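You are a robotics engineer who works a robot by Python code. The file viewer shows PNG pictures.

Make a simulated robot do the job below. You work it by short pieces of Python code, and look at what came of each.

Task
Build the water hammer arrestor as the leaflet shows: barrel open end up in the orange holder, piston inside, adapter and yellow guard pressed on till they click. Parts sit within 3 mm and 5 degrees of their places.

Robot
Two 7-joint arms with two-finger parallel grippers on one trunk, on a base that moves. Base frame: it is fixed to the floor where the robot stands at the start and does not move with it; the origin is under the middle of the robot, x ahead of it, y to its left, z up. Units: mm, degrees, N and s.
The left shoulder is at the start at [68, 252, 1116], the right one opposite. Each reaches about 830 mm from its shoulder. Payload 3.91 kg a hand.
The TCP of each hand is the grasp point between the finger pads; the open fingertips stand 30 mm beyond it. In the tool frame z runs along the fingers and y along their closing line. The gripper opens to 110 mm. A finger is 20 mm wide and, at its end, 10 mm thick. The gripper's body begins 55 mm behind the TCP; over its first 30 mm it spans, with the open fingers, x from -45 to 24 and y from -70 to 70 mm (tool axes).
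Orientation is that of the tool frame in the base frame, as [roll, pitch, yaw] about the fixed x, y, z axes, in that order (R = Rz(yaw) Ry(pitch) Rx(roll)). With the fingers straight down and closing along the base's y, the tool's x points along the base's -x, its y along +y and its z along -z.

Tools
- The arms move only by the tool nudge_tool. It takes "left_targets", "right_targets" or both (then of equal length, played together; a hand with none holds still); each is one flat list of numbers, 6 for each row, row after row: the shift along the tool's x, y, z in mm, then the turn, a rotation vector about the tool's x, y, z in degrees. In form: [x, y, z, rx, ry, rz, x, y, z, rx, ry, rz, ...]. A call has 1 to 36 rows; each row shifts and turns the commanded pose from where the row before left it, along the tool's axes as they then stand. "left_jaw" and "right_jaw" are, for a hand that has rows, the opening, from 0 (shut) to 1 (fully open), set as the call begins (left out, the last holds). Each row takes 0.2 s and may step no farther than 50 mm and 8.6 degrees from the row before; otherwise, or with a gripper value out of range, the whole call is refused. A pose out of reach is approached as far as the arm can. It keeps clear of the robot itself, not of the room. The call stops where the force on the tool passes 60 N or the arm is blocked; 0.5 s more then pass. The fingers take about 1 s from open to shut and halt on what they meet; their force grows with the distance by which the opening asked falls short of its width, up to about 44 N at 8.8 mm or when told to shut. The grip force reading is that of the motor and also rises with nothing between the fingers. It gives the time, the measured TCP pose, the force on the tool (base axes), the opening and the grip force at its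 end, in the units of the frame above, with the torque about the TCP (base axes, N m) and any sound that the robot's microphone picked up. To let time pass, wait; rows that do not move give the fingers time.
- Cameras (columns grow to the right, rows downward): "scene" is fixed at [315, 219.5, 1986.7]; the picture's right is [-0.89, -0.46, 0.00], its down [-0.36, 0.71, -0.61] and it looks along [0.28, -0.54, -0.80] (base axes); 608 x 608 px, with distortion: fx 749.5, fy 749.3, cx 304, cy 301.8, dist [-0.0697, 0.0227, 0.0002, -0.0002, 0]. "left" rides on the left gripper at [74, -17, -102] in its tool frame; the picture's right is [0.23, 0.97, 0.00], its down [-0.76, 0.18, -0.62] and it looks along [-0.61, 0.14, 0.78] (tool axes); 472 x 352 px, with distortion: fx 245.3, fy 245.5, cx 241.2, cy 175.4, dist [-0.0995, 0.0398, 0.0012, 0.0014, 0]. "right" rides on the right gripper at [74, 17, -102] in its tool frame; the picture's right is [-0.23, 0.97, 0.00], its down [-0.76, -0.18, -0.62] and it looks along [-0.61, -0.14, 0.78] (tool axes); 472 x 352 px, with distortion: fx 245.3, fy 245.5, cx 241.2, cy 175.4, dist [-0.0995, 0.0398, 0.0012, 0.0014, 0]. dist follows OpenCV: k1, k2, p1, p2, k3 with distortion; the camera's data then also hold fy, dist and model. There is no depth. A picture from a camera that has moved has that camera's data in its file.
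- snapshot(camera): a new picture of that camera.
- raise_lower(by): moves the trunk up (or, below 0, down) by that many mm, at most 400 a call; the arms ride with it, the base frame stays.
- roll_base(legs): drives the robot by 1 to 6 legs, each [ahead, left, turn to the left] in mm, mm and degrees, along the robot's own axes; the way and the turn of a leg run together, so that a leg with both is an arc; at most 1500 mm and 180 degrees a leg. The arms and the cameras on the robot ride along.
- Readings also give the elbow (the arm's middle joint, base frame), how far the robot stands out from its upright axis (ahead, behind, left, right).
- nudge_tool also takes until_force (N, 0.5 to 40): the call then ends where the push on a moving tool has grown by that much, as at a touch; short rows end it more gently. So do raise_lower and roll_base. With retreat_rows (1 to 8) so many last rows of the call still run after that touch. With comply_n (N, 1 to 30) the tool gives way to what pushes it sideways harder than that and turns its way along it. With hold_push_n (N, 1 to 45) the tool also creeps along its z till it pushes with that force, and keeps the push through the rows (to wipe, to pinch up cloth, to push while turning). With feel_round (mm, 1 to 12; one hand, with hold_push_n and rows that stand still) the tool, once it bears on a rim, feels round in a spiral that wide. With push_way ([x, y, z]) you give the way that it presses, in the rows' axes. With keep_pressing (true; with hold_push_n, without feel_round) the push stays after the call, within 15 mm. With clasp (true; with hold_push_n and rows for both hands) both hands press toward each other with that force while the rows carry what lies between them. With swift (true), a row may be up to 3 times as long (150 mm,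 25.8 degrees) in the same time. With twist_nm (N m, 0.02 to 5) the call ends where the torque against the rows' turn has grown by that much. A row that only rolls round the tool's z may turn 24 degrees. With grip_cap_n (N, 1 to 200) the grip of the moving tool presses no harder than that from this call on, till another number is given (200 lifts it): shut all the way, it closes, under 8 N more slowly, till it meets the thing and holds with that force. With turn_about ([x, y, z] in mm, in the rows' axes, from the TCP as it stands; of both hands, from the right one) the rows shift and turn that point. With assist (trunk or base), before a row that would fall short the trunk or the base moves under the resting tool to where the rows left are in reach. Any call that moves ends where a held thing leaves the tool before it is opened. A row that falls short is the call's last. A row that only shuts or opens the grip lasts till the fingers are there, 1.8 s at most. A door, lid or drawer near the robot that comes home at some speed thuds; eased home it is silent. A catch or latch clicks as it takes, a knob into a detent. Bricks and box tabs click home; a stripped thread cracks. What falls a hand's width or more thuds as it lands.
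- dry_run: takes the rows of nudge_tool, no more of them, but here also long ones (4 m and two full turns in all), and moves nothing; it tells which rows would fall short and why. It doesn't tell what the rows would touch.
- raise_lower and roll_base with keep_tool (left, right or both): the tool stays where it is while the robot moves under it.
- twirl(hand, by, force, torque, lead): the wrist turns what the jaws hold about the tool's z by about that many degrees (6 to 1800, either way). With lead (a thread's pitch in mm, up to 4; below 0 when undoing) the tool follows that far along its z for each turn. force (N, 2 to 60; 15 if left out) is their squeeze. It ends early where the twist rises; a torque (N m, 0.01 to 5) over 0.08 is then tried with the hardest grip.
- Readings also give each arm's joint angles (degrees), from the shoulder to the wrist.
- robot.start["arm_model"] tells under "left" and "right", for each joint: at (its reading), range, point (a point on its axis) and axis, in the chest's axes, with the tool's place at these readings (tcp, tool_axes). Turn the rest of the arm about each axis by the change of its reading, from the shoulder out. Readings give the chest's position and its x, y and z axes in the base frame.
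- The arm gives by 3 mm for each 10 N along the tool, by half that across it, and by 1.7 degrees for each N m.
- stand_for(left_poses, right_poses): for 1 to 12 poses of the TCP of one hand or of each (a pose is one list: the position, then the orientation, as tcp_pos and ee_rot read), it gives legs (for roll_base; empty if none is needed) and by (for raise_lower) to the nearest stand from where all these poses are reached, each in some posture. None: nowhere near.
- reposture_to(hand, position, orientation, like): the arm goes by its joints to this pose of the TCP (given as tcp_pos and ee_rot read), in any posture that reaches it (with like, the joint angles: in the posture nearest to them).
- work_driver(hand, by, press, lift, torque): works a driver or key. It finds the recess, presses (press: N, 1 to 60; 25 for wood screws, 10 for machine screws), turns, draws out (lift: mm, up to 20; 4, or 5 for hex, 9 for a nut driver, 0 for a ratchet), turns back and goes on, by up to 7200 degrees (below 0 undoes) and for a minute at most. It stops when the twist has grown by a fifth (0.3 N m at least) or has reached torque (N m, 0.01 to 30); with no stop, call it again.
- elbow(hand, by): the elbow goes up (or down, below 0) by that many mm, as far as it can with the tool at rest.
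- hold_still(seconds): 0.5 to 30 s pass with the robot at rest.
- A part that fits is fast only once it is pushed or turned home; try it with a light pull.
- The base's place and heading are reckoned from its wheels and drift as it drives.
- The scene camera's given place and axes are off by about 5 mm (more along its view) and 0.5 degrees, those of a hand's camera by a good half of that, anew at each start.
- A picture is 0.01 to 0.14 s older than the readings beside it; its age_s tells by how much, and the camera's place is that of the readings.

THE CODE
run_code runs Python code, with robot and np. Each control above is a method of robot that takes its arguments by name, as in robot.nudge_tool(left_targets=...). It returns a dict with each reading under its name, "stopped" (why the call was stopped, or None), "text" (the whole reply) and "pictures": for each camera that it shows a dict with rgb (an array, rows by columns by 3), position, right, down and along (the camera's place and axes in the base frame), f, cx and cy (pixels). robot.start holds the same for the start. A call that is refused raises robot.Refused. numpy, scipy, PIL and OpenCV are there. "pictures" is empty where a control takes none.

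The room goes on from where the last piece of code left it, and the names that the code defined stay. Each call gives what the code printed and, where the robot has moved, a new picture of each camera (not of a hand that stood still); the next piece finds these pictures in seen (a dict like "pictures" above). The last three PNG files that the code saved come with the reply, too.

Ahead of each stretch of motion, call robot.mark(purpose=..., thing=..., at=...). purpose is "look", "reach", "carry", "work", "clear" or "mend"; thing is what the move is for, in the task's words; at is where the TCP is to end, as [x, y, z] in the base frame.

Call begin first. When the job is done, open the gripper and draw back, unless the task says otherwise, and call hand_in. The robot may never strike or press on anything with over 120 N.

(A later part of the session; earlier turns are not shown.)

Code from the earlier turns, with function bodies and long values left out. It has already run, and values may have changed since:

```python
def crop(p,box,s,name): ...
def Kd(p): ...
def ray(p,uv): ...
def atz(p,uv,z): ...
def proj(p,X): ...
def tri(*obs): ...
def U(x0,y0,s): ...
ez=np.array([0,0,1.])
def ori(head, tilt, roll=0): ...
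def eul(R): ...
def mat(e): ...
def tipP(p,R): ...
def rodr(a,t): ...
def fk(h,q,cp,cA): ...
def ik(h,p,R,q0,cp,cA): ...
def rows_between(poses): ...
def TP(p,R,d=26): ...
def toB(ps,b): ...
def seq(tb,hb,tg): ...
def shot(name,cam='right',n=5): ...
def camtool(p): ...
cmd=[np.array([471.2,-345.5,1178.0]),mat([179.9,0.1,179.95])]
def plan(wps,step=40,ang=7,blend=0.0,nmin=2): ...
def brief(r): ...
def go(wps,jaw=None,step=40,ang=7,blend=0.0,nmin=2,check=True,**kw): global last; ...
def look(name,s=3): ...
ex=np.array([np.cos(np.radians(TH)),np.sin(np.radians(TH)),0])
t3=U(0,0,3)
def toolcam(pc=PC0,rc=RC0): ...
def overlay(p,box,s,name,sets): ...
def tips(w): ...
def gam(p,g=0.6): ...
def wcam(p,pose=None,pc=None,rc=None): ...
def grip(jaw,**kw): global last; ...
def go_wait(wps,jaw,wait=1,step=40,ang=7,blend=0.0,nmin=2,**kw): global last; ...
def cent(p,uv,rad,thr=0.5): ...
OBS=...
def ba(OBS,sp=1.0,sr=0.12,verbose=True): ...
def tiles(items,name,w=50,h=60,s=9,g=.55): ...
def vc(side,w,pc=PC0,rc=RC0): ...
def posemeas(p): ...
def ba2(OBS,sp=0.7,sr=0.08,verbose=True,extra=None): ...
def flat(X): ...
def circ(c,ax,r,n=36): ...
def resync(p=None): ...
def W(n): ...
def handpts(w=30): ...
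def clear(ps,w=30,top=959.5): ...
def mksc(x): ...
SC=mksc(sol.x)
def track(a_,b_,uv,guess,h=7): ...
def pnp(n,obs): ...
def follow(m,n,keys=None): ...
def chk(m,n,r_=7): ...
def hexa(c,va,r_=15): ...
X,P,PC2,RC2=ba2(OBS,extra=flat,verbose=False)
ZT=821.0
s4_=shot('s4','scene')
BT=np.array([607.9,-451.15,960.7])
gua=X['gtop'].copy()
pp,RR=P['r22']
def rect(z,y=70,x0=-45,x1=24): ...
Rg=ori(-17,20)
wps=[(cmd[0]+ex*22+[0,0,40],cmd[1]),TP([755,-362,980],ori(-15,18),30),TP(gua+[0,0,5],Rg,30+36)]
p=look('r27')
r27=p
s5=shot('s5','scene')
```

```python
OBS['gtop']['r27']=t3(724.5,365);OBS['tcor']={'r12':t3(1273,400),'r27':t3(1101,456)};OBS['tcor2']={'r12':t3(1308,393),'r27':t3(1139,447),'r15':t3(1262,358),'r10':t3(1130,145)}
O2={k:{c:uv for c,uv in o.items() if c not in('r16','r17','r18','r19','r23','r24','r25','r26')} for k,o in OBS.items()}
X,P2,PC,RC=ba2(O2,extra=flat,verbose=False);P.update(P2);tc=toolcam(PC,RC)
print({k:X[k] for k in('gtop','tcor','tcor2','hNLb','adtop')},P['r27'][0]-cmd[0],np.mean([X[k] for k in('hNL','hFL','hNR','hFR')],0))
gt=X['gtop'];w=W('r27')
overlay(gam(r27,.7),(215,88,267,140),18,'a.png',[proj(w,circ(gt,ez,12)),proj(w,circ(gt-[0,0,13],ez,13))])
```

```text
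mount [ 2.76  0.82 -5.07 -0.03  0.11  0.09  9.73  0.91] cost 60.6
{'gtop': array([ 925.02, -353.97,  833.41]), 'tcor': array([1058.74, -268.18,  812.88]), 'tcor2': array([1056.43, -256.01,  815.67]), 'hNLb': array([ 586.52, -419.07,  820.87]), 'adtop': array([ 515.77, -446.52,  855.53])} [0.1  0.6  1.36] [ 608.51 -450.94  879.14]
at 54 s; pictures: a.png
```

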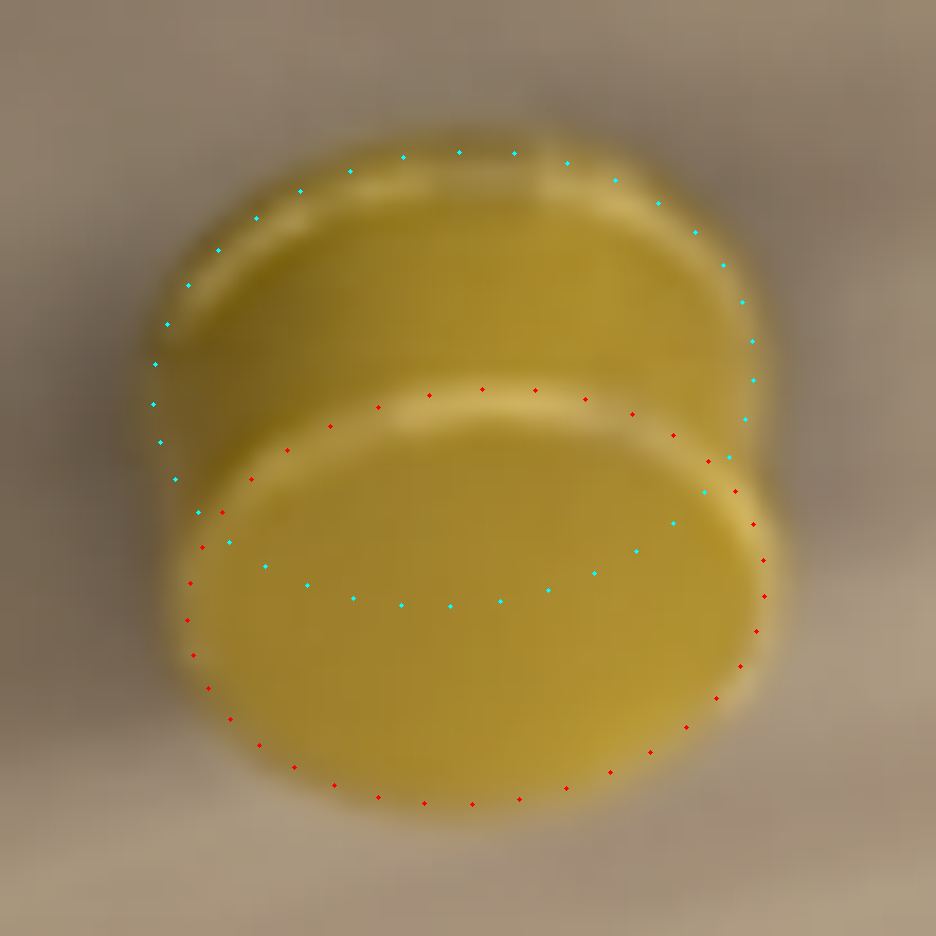

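```python
cmd[0]=cmd[0]+0.6*(P['r27'][0]-cmd[0])
hd=np.array([np.cos(np.radians(-17)),np.sin(np.radians(-17)),0])
go([TP(np.array([gt[0],gt[1],825.8])+hd*1.3,Rg,30)],step=8,until_force=4)
p=look('r28');r28=p
pp,RR=follow('r27','r28',['tcor','tcor2','gtop'])
print('tip',pp+RR[:,2]*30,RR.T@(gt-pp))
w=W('r28');overlay(gam(r28,.7),(190,100,300,190),10,'a.png',[proj(w,circ(gt,ez,12.5)),proj(w,circ(gt-[0,0,13.2],ez,13.6))])
```

```text
time_s: 56.2
right_tcp_pos: [916.2, -351.7, 854.5]
right_ee_rot: [-180.0, 19.8, 163.4]
right_wrist_force: [-0.4, -0.1, -0.4]
right_moment: [0.02, 0.0, 0.02]
right_gripper_width: 44.1
right_finger_force: 0.1
right_joint angles: [-59.1, 146.7, 61.7, 45.2, 101.2, -54.9, 29.2]
right_elbow: [554.9, -348.6, 1114.6]
right joints allow a turn about the tool's z of: [140.0, -200.0]
trunk travel left (down, up): [-380.0, 134.0]
chest position: [245.5, 65.0, 1125.7]
stopped None cmd [ 916.45 -351.35  853.99] meas-cmd [-0.25 -0.35  0.51] [0.06 0.19 0.4 ]
cam in tool [  75.23   16.64 -102.65]
['tcor', 'tcor2']
pnp [-0.29 -0.49 -0.89 -0.02  0.03 -0.01] 1.9 pose-cmd [-1.22 -0.98 -0.4 ]
tip [ 924.97 -355.24  825.37] [-2.43  1.23 22.32]
at 56 s; pictures: scene, right, a.png
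```

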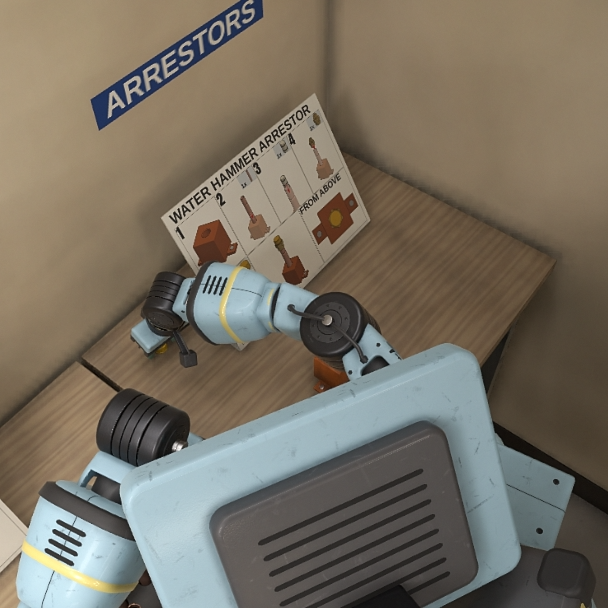

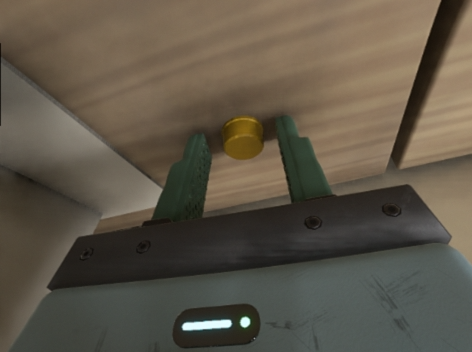

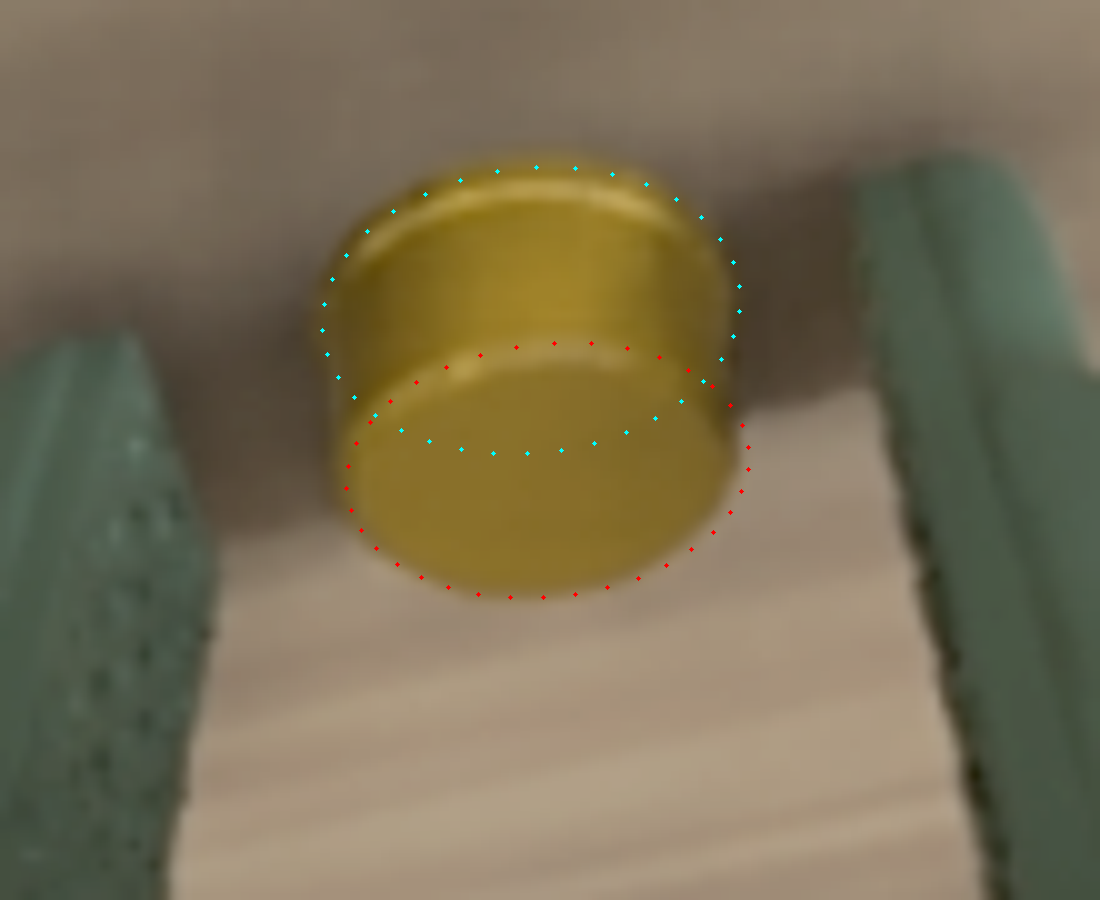

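```python
grip(0,grip_cap_n=35)
p=look('r29');r29=p
pp,RR=follow('r28','r29',['tcor','tcor2'])
pu=RR.T@ez;pb=RR.T@(gt-[0,0,13.5]-pp);pb[1]=0;print(pb,pu)
overlay(gam(r29,.7),(190,100,300,190),10,'a.png',[proj(tc,circ(pb+13.5*pu,pu,12.5)),proj(tc,circ(pb,pu,13.6))])
```

```text
time_s: 57.3
right_tcp_pos: [915.3, -352.0, 854.2]
right_ee_rot: [180.0, 19.9, 162.9]
right_wrist_force: [-0.2, 0.2, 0.3]
right_mean force: [0.31, 0.06, -0.08]
right_moment: [-0.02, 0.0, -0.01]
right_gripper_width: 24.5
right_finger_force: 33.2
right_joint angles: [-59.1, 146.8, 61.5, 45.2, 101.1, -54.9, 29.8]
right_elbow: [558.9, -347.2, 1115.0]
right joints allow a turn about the tool's z of: [140.0, -200.0]
trunk travel left (down, up): [-380.0, 134.0]
chest position: [245.6, 65.1, 1125.7]
cam in tool [  74.17   18.48 -103.21]
['tcor', 'tcor2']
pnp [-0.4  -0.05 -1.14 -0.02  0.04  0.01] 1.8 pose-cmd [-1.56  0.   -0.53]
[ 1.58  0.   35.1 ] [-0.34 -0.   -0.94]
at 57 s; pictures: scene, right, a.png
```

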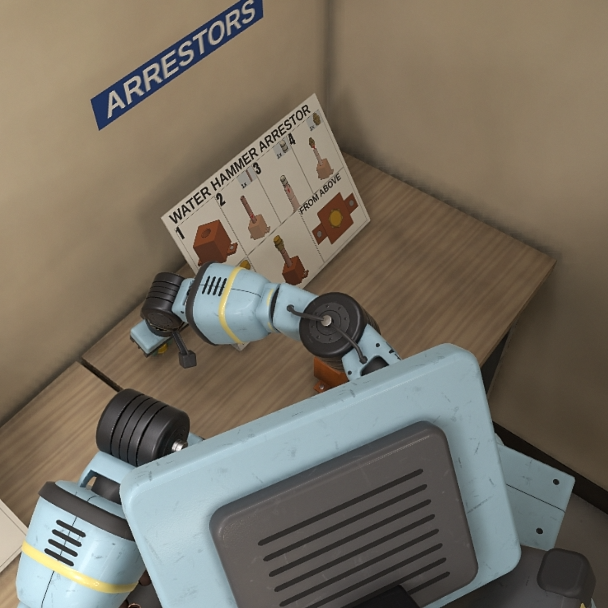

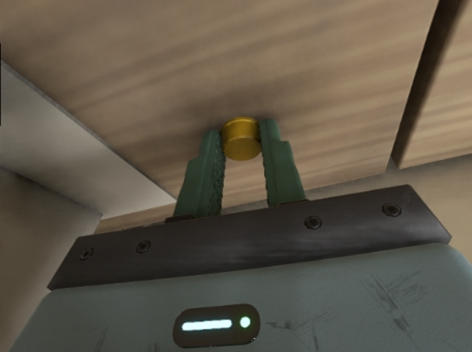

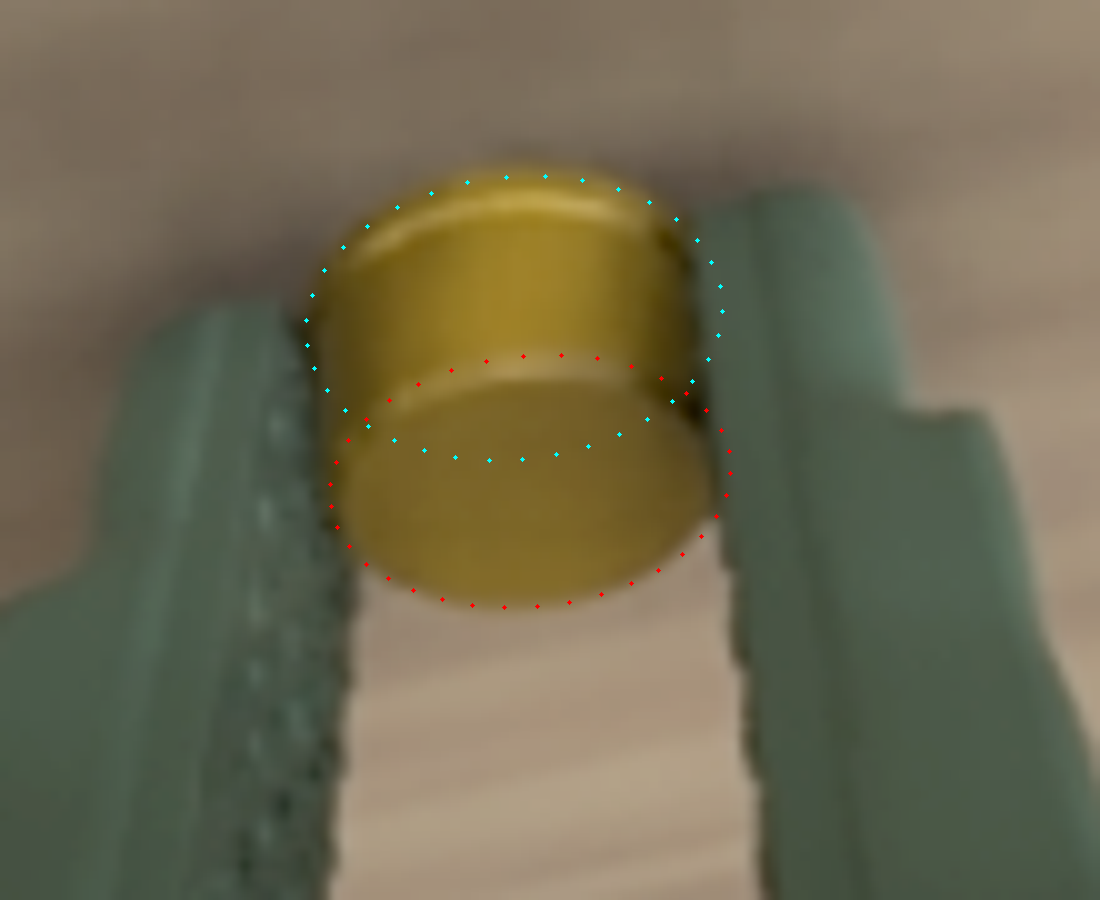

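```python
pb=np.array([1.8,-0.25,35.3])
AT=np.array([608.3,-451.0,984.2]);Rq=ori(-11,20.1)
wps=[TP(gua+[-24,12,58],Rg,35),TP([770,-358,965],ori(-14,20),35),TP([680,-410,1015],ori(-12,20),35),(AT+[0,0,19]-Rq@pb,Rq)]
clear(plan(wps,blend=.7,step=34),w=25,top=985)
robot.mark(purpose='carry',thing='yellow guard',at=list(map(float,AT-Rq@pb)))
go(wps,blend=.7,step=34)
p=look('r30');r30=p
```

```text
[ 911. -349.  866.] barrel 202 leaflet 17 table 14
[ 898. -343.  891.] barrel 196 leaflet 19 table 38
[ 878. -341.  916.] barrel 186 leaflet 18 table 63
[ 852. -343.  936.] barrel 171 leaflet 34 table 83
[ 825. -347.  954.] barrel 152 leaflet 54 table 102
[ 797. -350.  973.] barrel 133 leaflet 65 table 120
[ 769. -355.  991.] barrel 113 leaflet 87 table 138
[ 742. -365. 1007.] barrel 98 leaflet 111 table 154
[ 716. -380. 1021.] barrel 91 leaflet 137 table 169
[ 690. -395. 1035.] barrel 77 leaflet 164 table 183
[ 662. -411. 1043.] barrel 52 leaflet 187 table 191
[ 634. -428. 1042.] barrel 29 leaflet 208 table 190
[ 610. -442. 1039.] barrel 23 leaflet 225 table 186
[ 598. -449. 1037.] barrel 25 leaflet 233 table 184
time_s: 60.6
right_tcp_pos: [596.7, -451.9, 1035.7]
right_ee_rot: [179.7, 20.0, 168.8]
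right_wrist_force: [-0.6, 0.0, -0.1]
right_moment: [-0.04, 0.0, 0.04]
right_gripper_width: 24.5
right_finger_force: 33.6
right_joint angles: [-6.9, 81.7, 59.1, 117.8, 84.2, -96.7, 30.9]
right_elbow: [265.7, -520.3, 1089.0]
right joints allow a turn about the tool's z of: [140.0, -200.0]
trunk travel left (down, up): [-380.0, 134.0]
chest position: [245.7, 65.1, 1125.5]
stopped None cmd [ 598.1  -448.76 1036.97] meas-cmd [-1.4  -3.14 -1.27] [ 0.3   0.04 -0.1 ]
cam in tool [  72.04   19.11 -102.74]
at 61 s; pictures: scene, right, a.png
```

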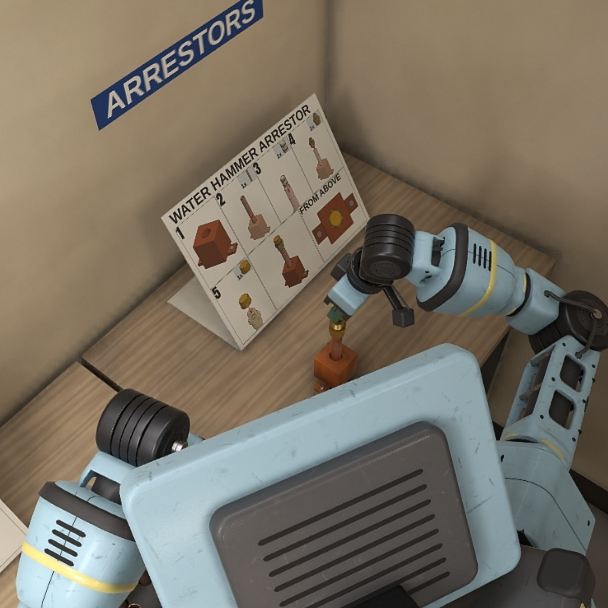

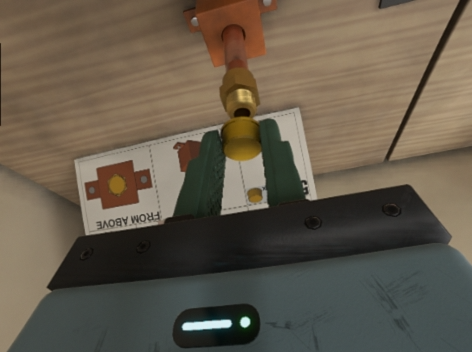

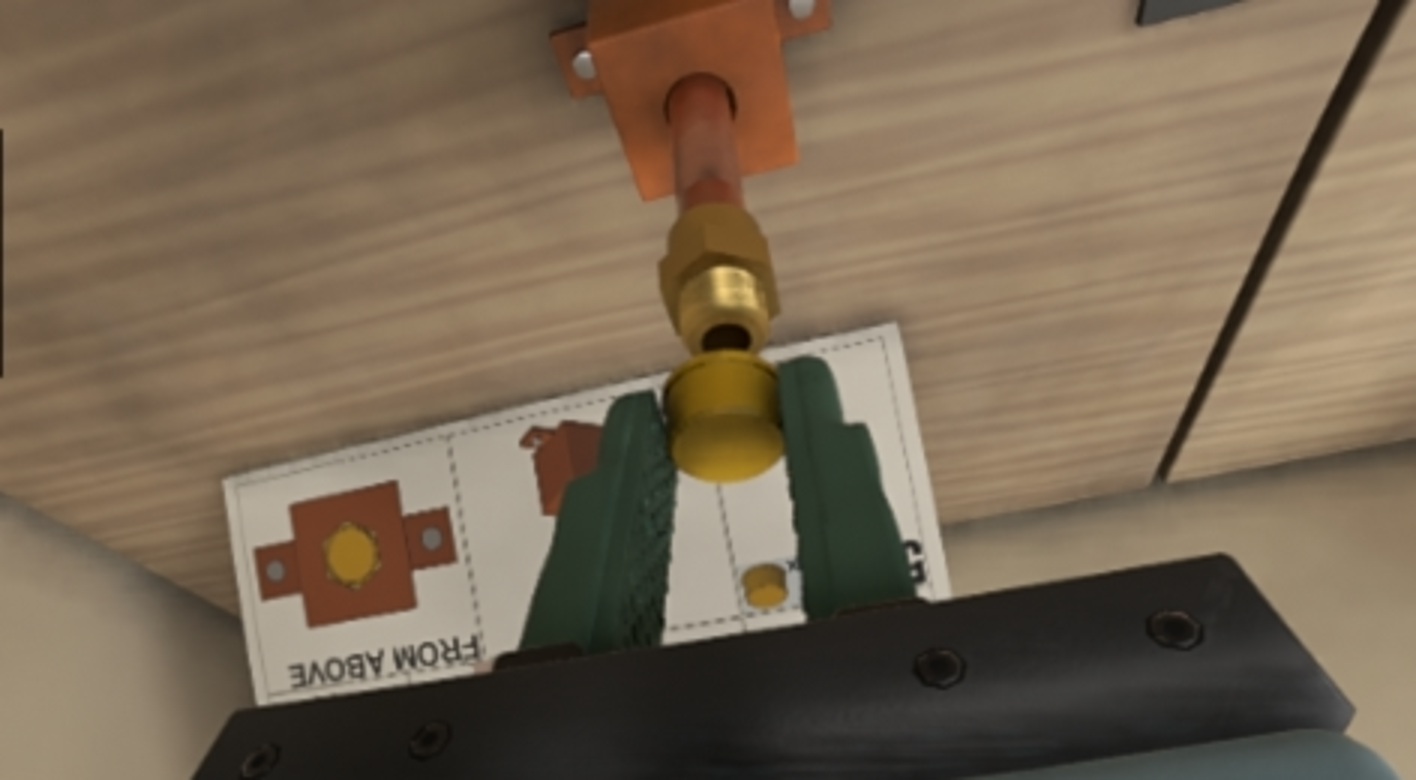

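```python
o30=dict(hNR=t3(587,47),hFR=t3(643,202),hFL=t3(799,161),hs=t3(801,6),pL=t3(1139,27),leafL=t3(895,322),leafR=t3(221,480))
for k,uv in o30.items(): OBS[k]['r30']=uv
pp,RR=pnp('r30',o30);b_=pp+RR@pb;print(b_,RR@pu)
AT=atz(W('r30'),t3(726,341),984.2);print(AT)
hit=b_.copy();hit[2]=AT[2];w=W('r30')
overlay(gam(r30,.7),(210,60,275,165),11,'a.png',[proj(w,circ(AT,ez,5.7)),proj(w,circ(hit,ez,5.7)),proj(w,hexa(AT-[0,0,13.1],-10.8,15.4)),proj(tc,circ(pb,pu,13.6)),proj(tc,circ(pb+13.7*pu,pu,12.5))])
s6=shot('s6','scene');overlay(gam(s6,.7),(318,300,358,350),20,'b.png',[proj(SC,circ(AT,ez,10)),proj(SC,hexa(AT-[0,0,13.1],-10.8,15.4))])
```

```text
pnp [-0.65  0.43  0.08 -0.02 -0.01  0.11] 13.6 pose-cmd [-1.02 -1.97 -0.62]
[ 607.28 -452.81 1002.57] [-0. -0.  1.]
[ 609.11 -451.31  984.2 ]
at 61 s; pictures: a.png, b.png
```

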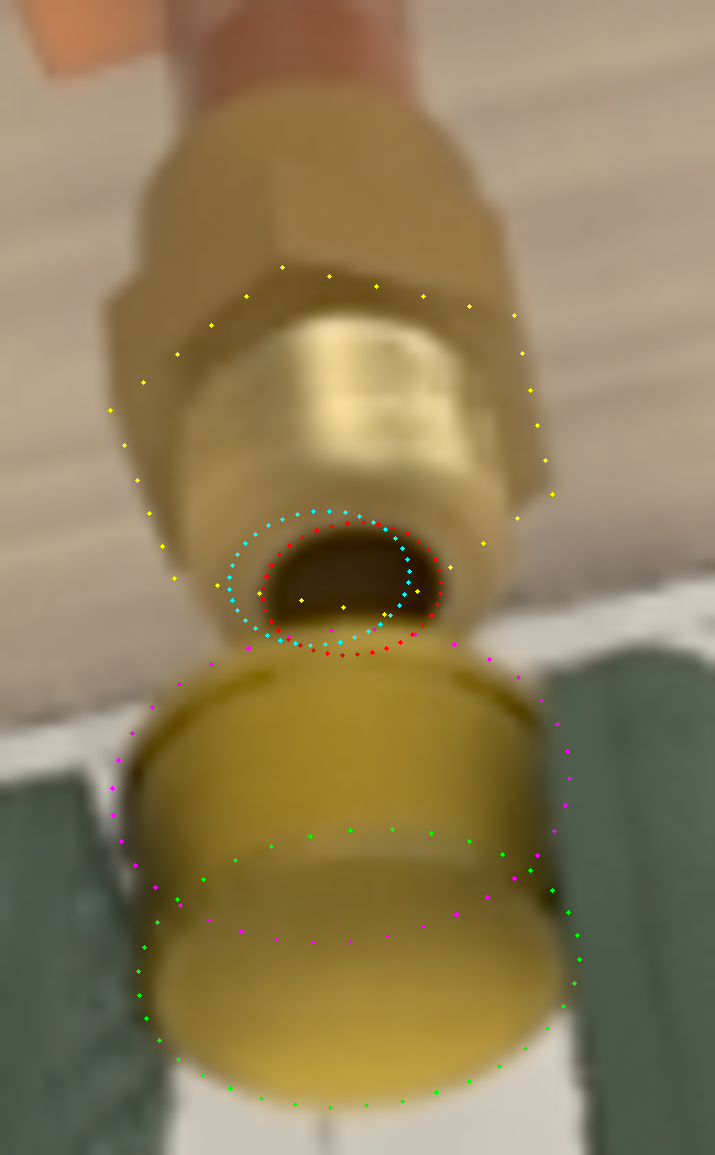

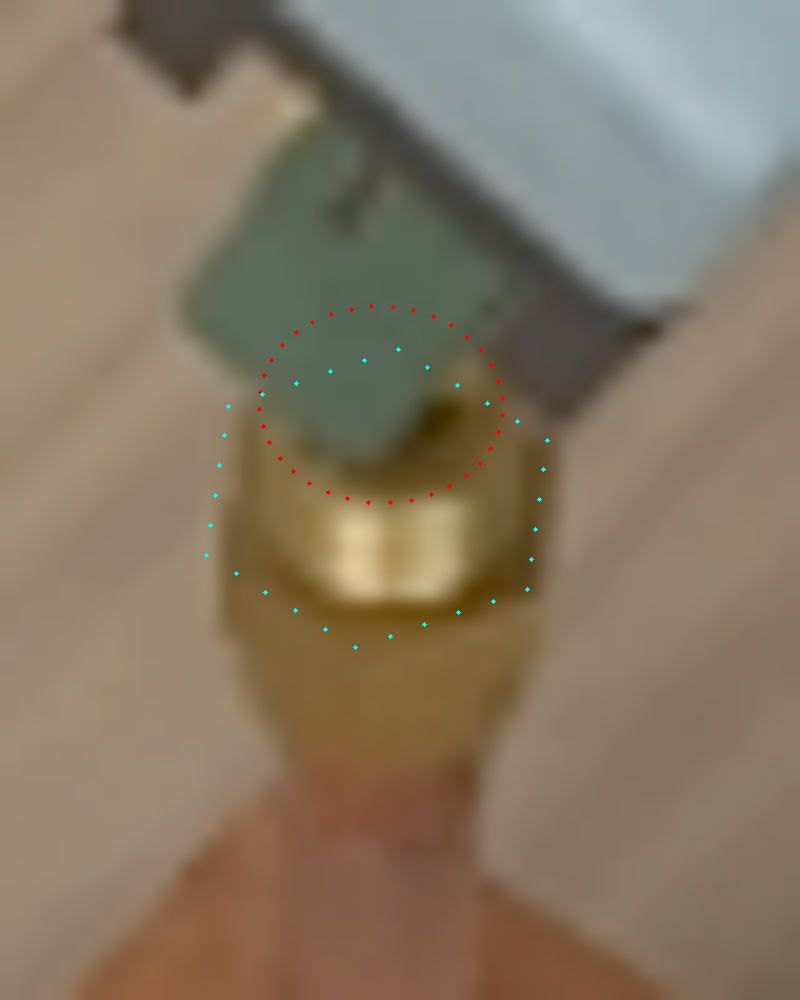

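```python
BT0=BT.copy();BT=np.array([608.4,-451.15,984.8])
go([(cmd[0]+[.6,.7,-15.7],cmd[1])],step=10)
def chk2(m,n):
    p=look(n);pp,RR=follow(m,n);b_=pp+RR@pb;print('part bottom',b_,'diff',b_-BT)
    hit=b_.copy();hit[2]=BT[2];w=W(n)
    overlay(gam(p,.7),(205,75,280,165),12,'a.png',[proj(w,hexa(BT-[0,0,13.1],-10.8,15.4)),proj(w,hexa(hit-[0,0,13.1],-10.8,15.4)),proj(tc,circ(pb,pu,13.6)),proj(tc,circ(pb+13.7*pu,pu,12.5))])
chk2('r30','r31')
```

```text
time_s: 61.5
right_tcp_pos: [598.9, -448.8, 1020.6]
right_ee_rot: [179.8, 20.0, 168.8]
right_wrist_force: [-0.1, -0.1, 0.9]
right_moment: [0.02, -0.01, 0.0]
right_gripper_width: 24.5
right_finger_force: 33.0
right_joint angles: [-7.8, 81.0, 57.5, 118.7, 82.8, -94.7, 31.3]
right_elbow: [258.7, -519.6, 1084.8]
right joints allow a turn about the tool's z of: [140.0, -200.0]
trunk travel left (down, up): [-380.0, 134.0]
chest position: [245.6, 65.0, 1125.5]
stopped None cmd [ 598.7  -448.06 1021.27] meas-cmd [ 0.2  -0.74 -0.67] [ 0.2   0.06 -0.13]
cam in tool [  74.05   17.45 -104.15]
['pL', 'hs', 'hFL', 'hNR', 'hFR', 'leafL', 'leafR']
pnp [ 0.22 -0.08  0.07  0.03  0.02  0.14] 19.6 pose-cmd [ 0.09 -0.65  0.22]
part bottom [ 608.92 -450.8   987.69] diff [0.52 0.35 2.89]
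at 62 s; pictures: scene, right, a.png
```

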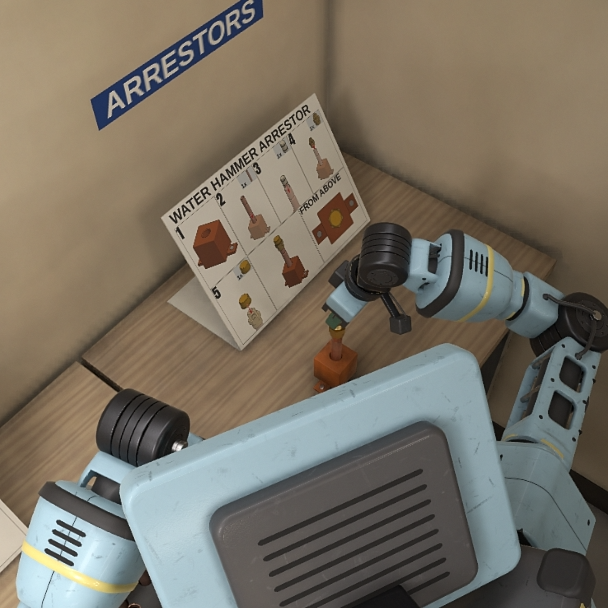

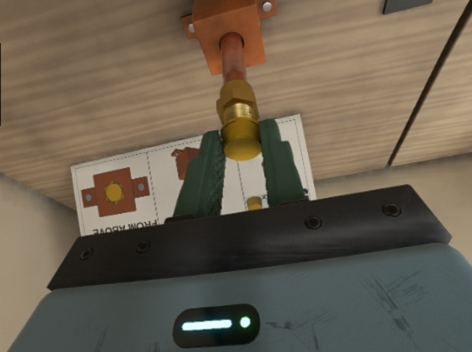

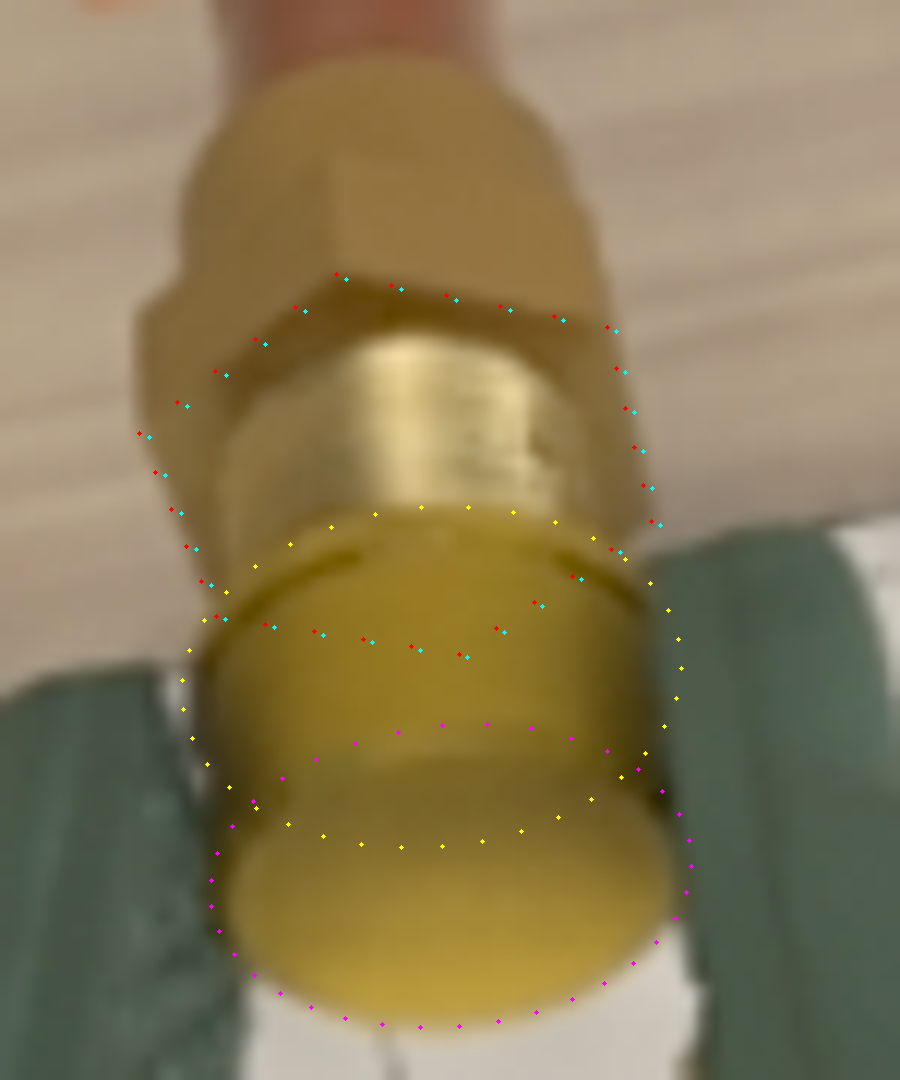

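```python
robot.mark(purpose='work',thing='yellow guard',at=list(map(float,cmd[0]+[0,0,-15])))
go([(cmd[0]+[-.5,-.45,-2],cmd[1]),(cmd[0]+[-.5,-.45,-17],cmd[1])],step=1.8,until_force=6)
chk2('r31','r32')
```

```text
time_s: 64.1
right_tcp_pos: [598.2, -447.7, 1006.6]
right_ee_rot: [179.8, 20.2, 168.9]
right_wrist_force: [0.1, -1.1, 4.7]
right_moment: [-0.02, -0.04, 0.0]
right_gripper_width: 24.5
right_finger_force: 33.8
right_joint angles: [-11.8, 80.1, 58.6, 119.6, 81.4, -92.1, 31.4]
right_elbow: [255.9, -517.4, 1082.8]
right joints allow a turn about the tool's z of: [140.0, -200.0]
trunk travel left (down, up): [-380.0, 134.0]
chest position: [246.2, 65.9, 1127.7]
stopped None cmd [ 598.2  -448.51 1004.27] meas-cmd [0.   0.81 2.33] [ 0.17 -0.13 -0.03]
cam in tool [  74.46   16.57 -102.78]
['pL', 'hs', 'hNR', 'hFR', 'leafL', 'leafR']
pnp [0.27 0.38 0.27 0.   0.1  0.11] 14.0 pose-cmd [-0.08  0.83  2.79]
part bottom [ 608.36 -449.84  973.3 ] diff [ -0.04   1.31 -11.5 ]
at 64 s; pictures: scene, right, a.png
```

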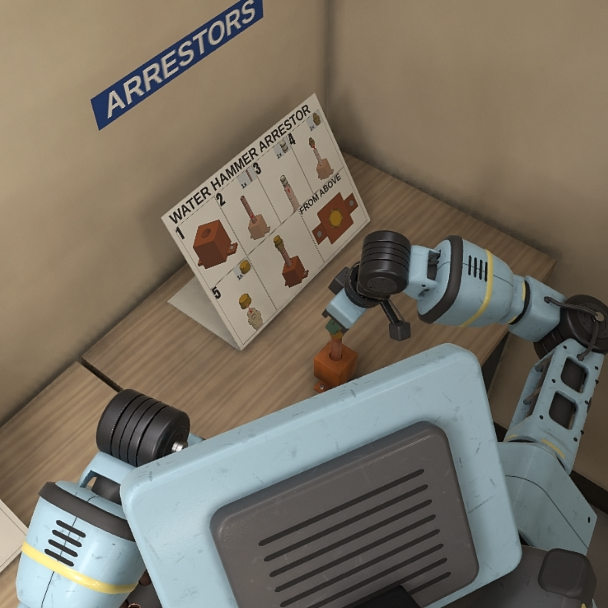

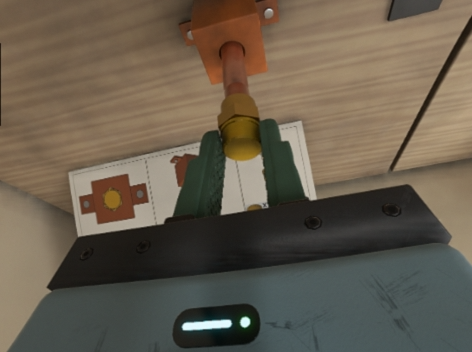

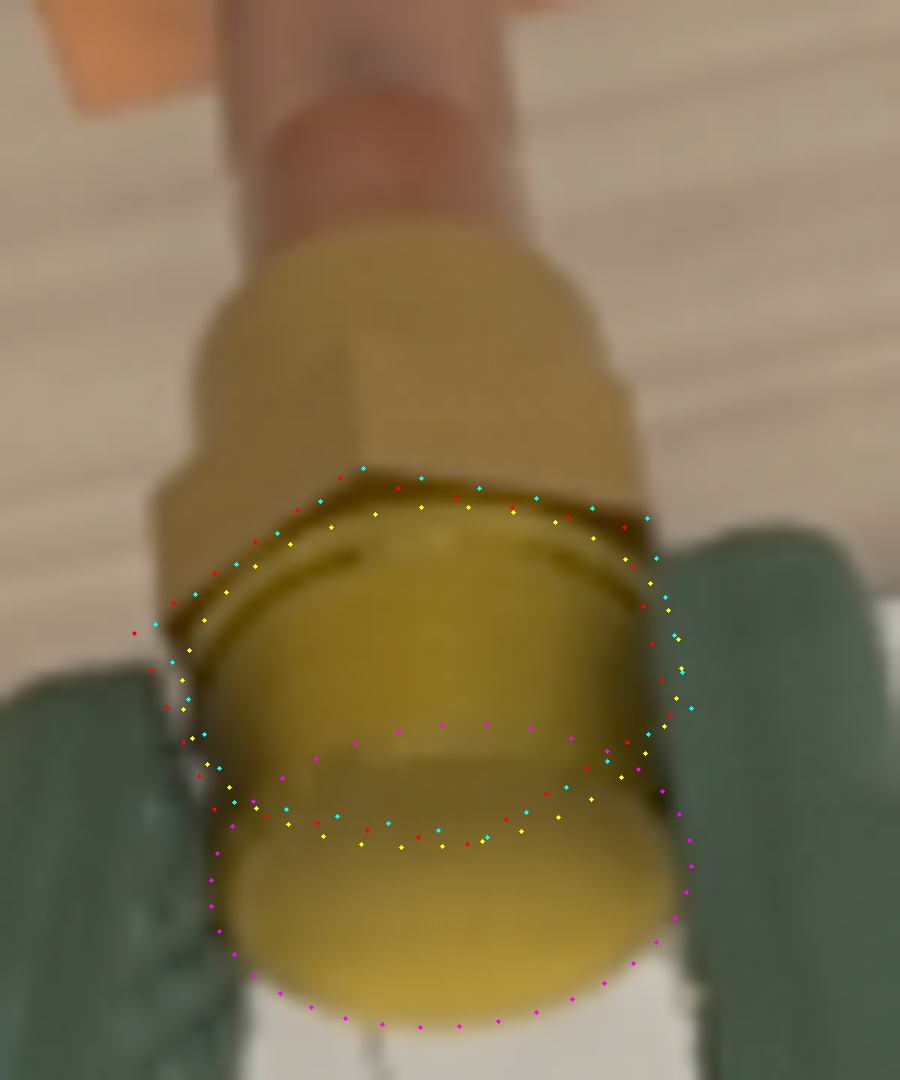

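```python
go([(cmd[0]+[0,-.8,-8.5],cmd[1])],step=1.6,until_force=22)
chk2('r32','r33')
```

```text
time_s: 65.7
right_tcp_pos: [597.6, -449.0, 1006.1]
right_ee_rot: [179.9, 20.9, 168.9]
right_wrist_force: [-1.1, -0.1, 17.6]
right_moment: [-0.04, -0.1, 0.01]
right_gripper_width: 24.5
right_finger_force: 33.3
right_joint angles: [-11.9, 79.6, 58.5, 119.8, 80.7, -91.5, 31.1]
right_elbow: [252.7, -518.9, 1079.0]
right joints allow a turn about the tool's z of: [140.0, -200.0]
trunk travel left (down, up): [-380.0, 134.0]
chest position: [243.0, 66.7, 1126.5]
heard: snap
stopped None cmd [ 598.2  -449.31  995.77] meas-cmd [-0.6   0.31 10.33] [-0.06 -0.8  -0.06]
cam in tool [  74.06   18.75 -102.75]
['pL', 'hs', 'hNR', 'hFR', 'leafL', 'leafR']
pnp [ 0.64 -0.03 -0.45 -0.02  0.15  0.06] 13.7 pose-cmd [ 0.1   1.05 10.11]
part bottom [ 608.9  -450.55  972.23] diff [  0.5    0.6  -12.57]
at 66 s; pictures: scene, a.png
```

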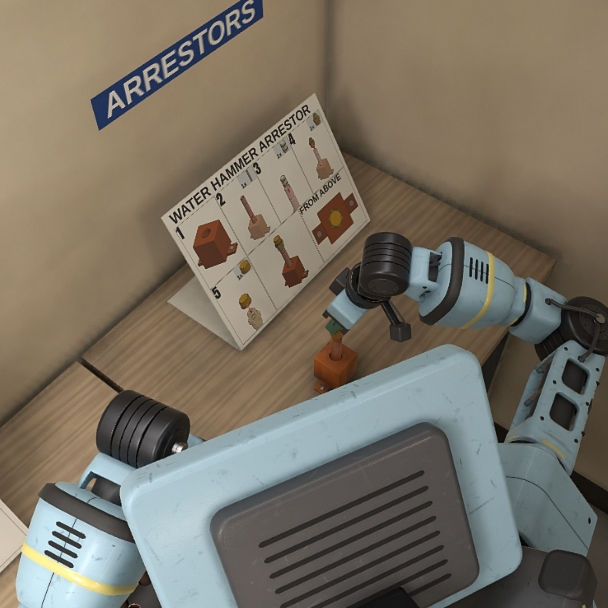

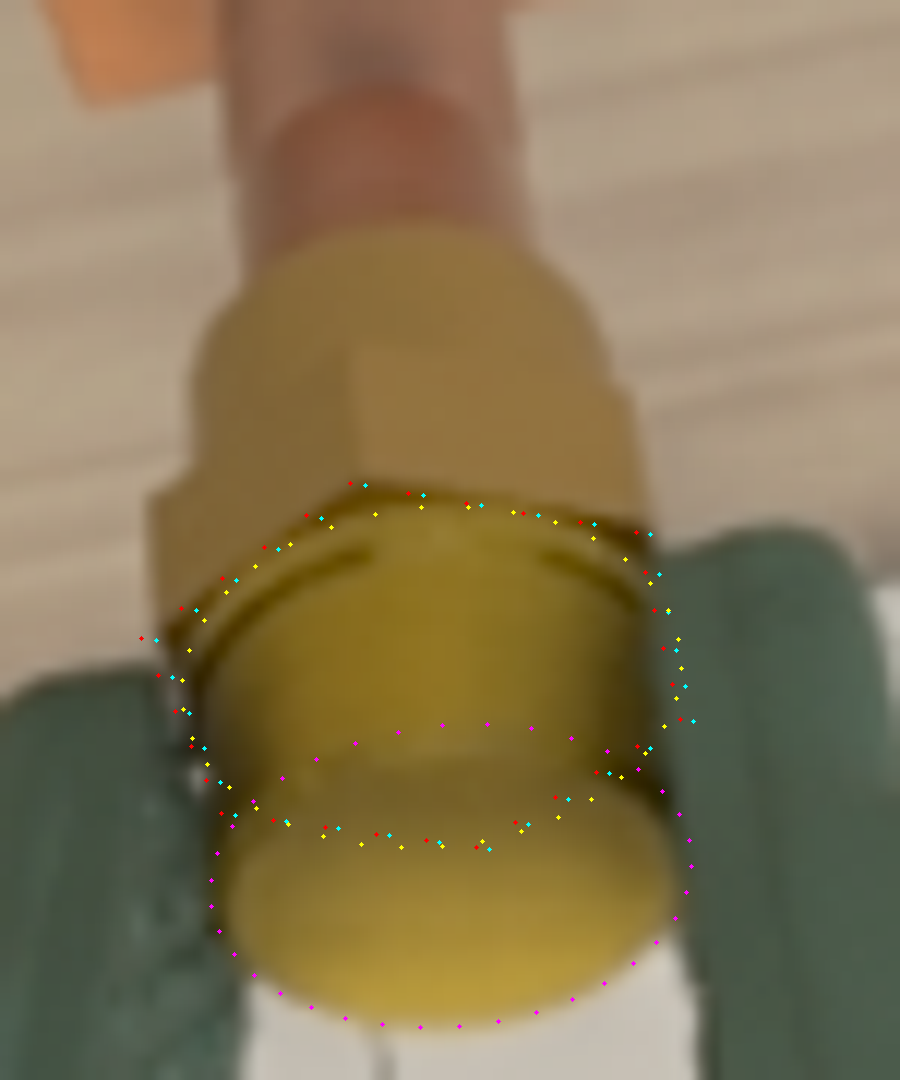

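```python
go([(np.array([598.2,-449.3,1008.3]),cmd[1])],step=6)
chk2('r33','r34')
```

```text
time_s: 67.0
right_tcp_pos: [597.7, -449.6, 1007.9]
right_ee_rot: [179.6, 20.0, 168.8]
right_wrist_force: [-0.1, 0.1, -1.0]
right_moment: [0.05, -0.06, 0.0]
right_gripper_width: 24.5
right_finger_force: 33.6
right_joint angles: [-11.4, 80.1, 58.5, 119.3, 81.7, -92.4, 31.2]
right_elbow: [257.3, -520.1, 1082.6]
right joints allow a turn about the tool's z of: [140.0, -200.0]
trunk travel left (down, up): [-380.0, 134.0]
chest position: [246.5, 64.8, 1127.2]
stopped None cmd [ 598.2 -449.3 1008.3] meas-cmd [-0.5 -0.3 -0.4] [ 0.39  0.03 -0.06]
cam in tool [  74.47   17.7  -101.37]
['pL', 'hs', 'hNR', 'hFR', 'leafL', 'leafR']
pnp [ 0.53  0.38 -0.   -0.02  0.08  0.12] 12.6 pose-cmd [-0.01  0.22 -0.91]
part bottom [ 608.33 -451.12  973.59] diff [ -0.07   0.03 -11.21]
at 67 s; pictures: scene, a.png
```

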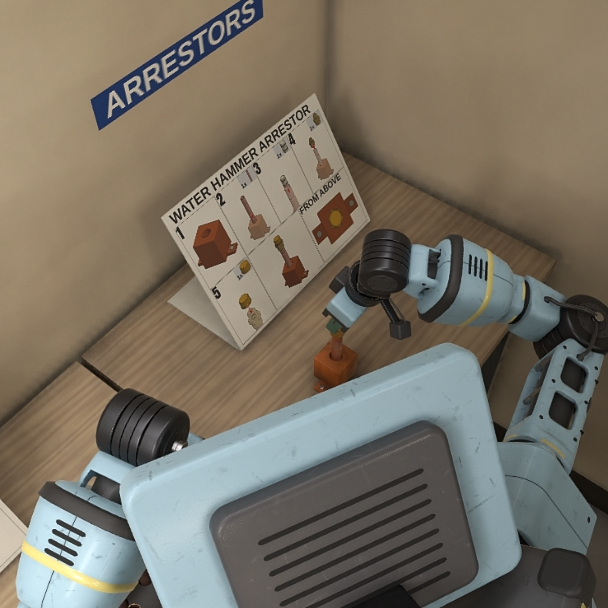

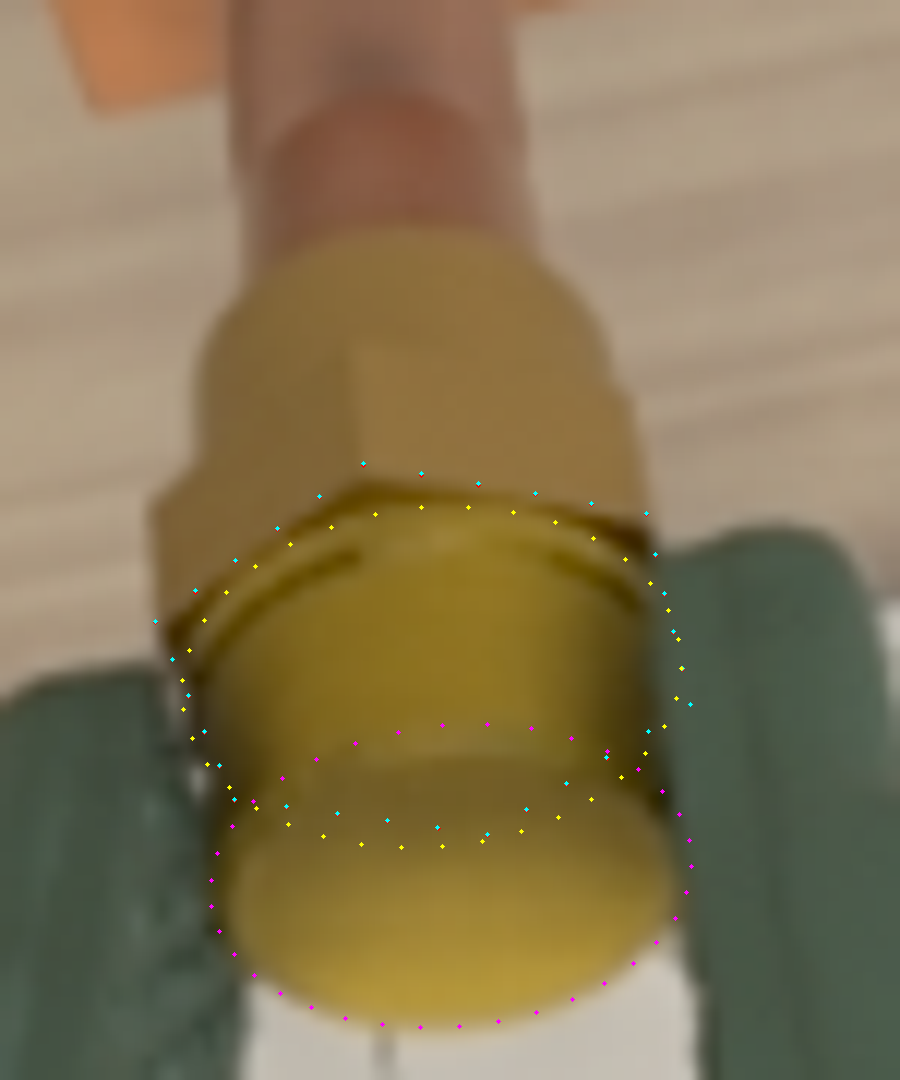

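```python
go([(cmd[0]+[0,0,-2.2],cmd[1])],step=3)
end=(cmd[0]-ex*60+[0,-25,85],cmd[1])
robot.mark(purpose='clear',thing='yellow guard',at=list(map(float,end[0])))
grip(50)
go([(cmd[0]-cmd[1][:,2]*35,cmd[1]),end],jaw=110,step=28,blend=.5,grip_cap_n=200)
p=look('r35');r35=p;s7=shot('s7','scene');crop(s7,(305,295,375,400),9,'b.png')
```

```text
time_s: 67.7
right_tcp_pos: [599.4, -449.7, 1006.1]
right_ee_rot: [179.6, 20.0, 168.8]
right_wrist_force: [0.5, -0.3, -1.1]
right_moment: [0.0, 0.0, -0.01]
right_gripper_width: 24.5
right_finger_force: 33.9
right_joint angles: [-11.5, 80.1, 58.4, 119.3, 81.5, -92.3, 31.2]
right_elbow: [257.3, -520.1, 1082.6]
right joints allow a turn about the tool's z of: [140.0, -200.0]
trunk travel left (down, up): [-380.0, 134.0]
chest position: [246.5, 64.8, 1127.2]
stopped None cmd [ 598.2 -449.3 1006.1] meas-cmd [ 1.2 -0.4  0. ] [ 0.39  0.03 -0.06]
time_s: 68.3
right_tcp_pos: [599.4, -449.8, 1006.2]
right_ee_rot: [179.8, 19.9, 169.0]
right_wrist_force: [0.1, 0.5, -0.8]
right_mean force: [0.09, 0.04, -0.1]
right_moment: [0.0, -0.02, 0.0]
right_gripper_width: 50.3
right_finger_force: 0.1
right_joint angles: [-11.4, 80.0, 58.4, 119.2, 81.6, -92.2, 30.8]
right_elbow: [257.3, -520.1, 1082.6]
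right joints allow a turn about the tool's z of: [140.0, -200.0]
trunk travel left (down, up): [-380.0, 134.0]
chest position: [246.4, 64.8, 1127.3]
time_s: 69.9
right_tcp_pos: [538.9, -463.8, 1090.9]
right_ee_rot: [179.7, 20.1, 169.3]
right_wrist_force: [-0.1, -0.4, -0.1]
right_moment: [0.02, -0.02, 0.02]
right_gripper_width: 109.8
right_finger_force: 0.1
right_joint angles: [-2.7, 76.8, 71.0, 120.0, 88.9, -111.8, 27.8]
right_elbow: [246.3, -519.0, 1070.4]
right joints allow a turn about the tool's z of: [140.0, -200.0]
trunk travel left (down, up): [-380.0, 134.0]
chest position: [246.3, 64.8, 1127.3]
stopped None cmd [ 539.2  -463.37 1091.1 ] meas-cmd [-0.3  -0.43 -0.2 ] [ 0.28 -0.05  0.4 ]
cam in tool [  73.96   16.53 -103.33]
at 70 s; pictures: scene, right, a.png, b.png
```

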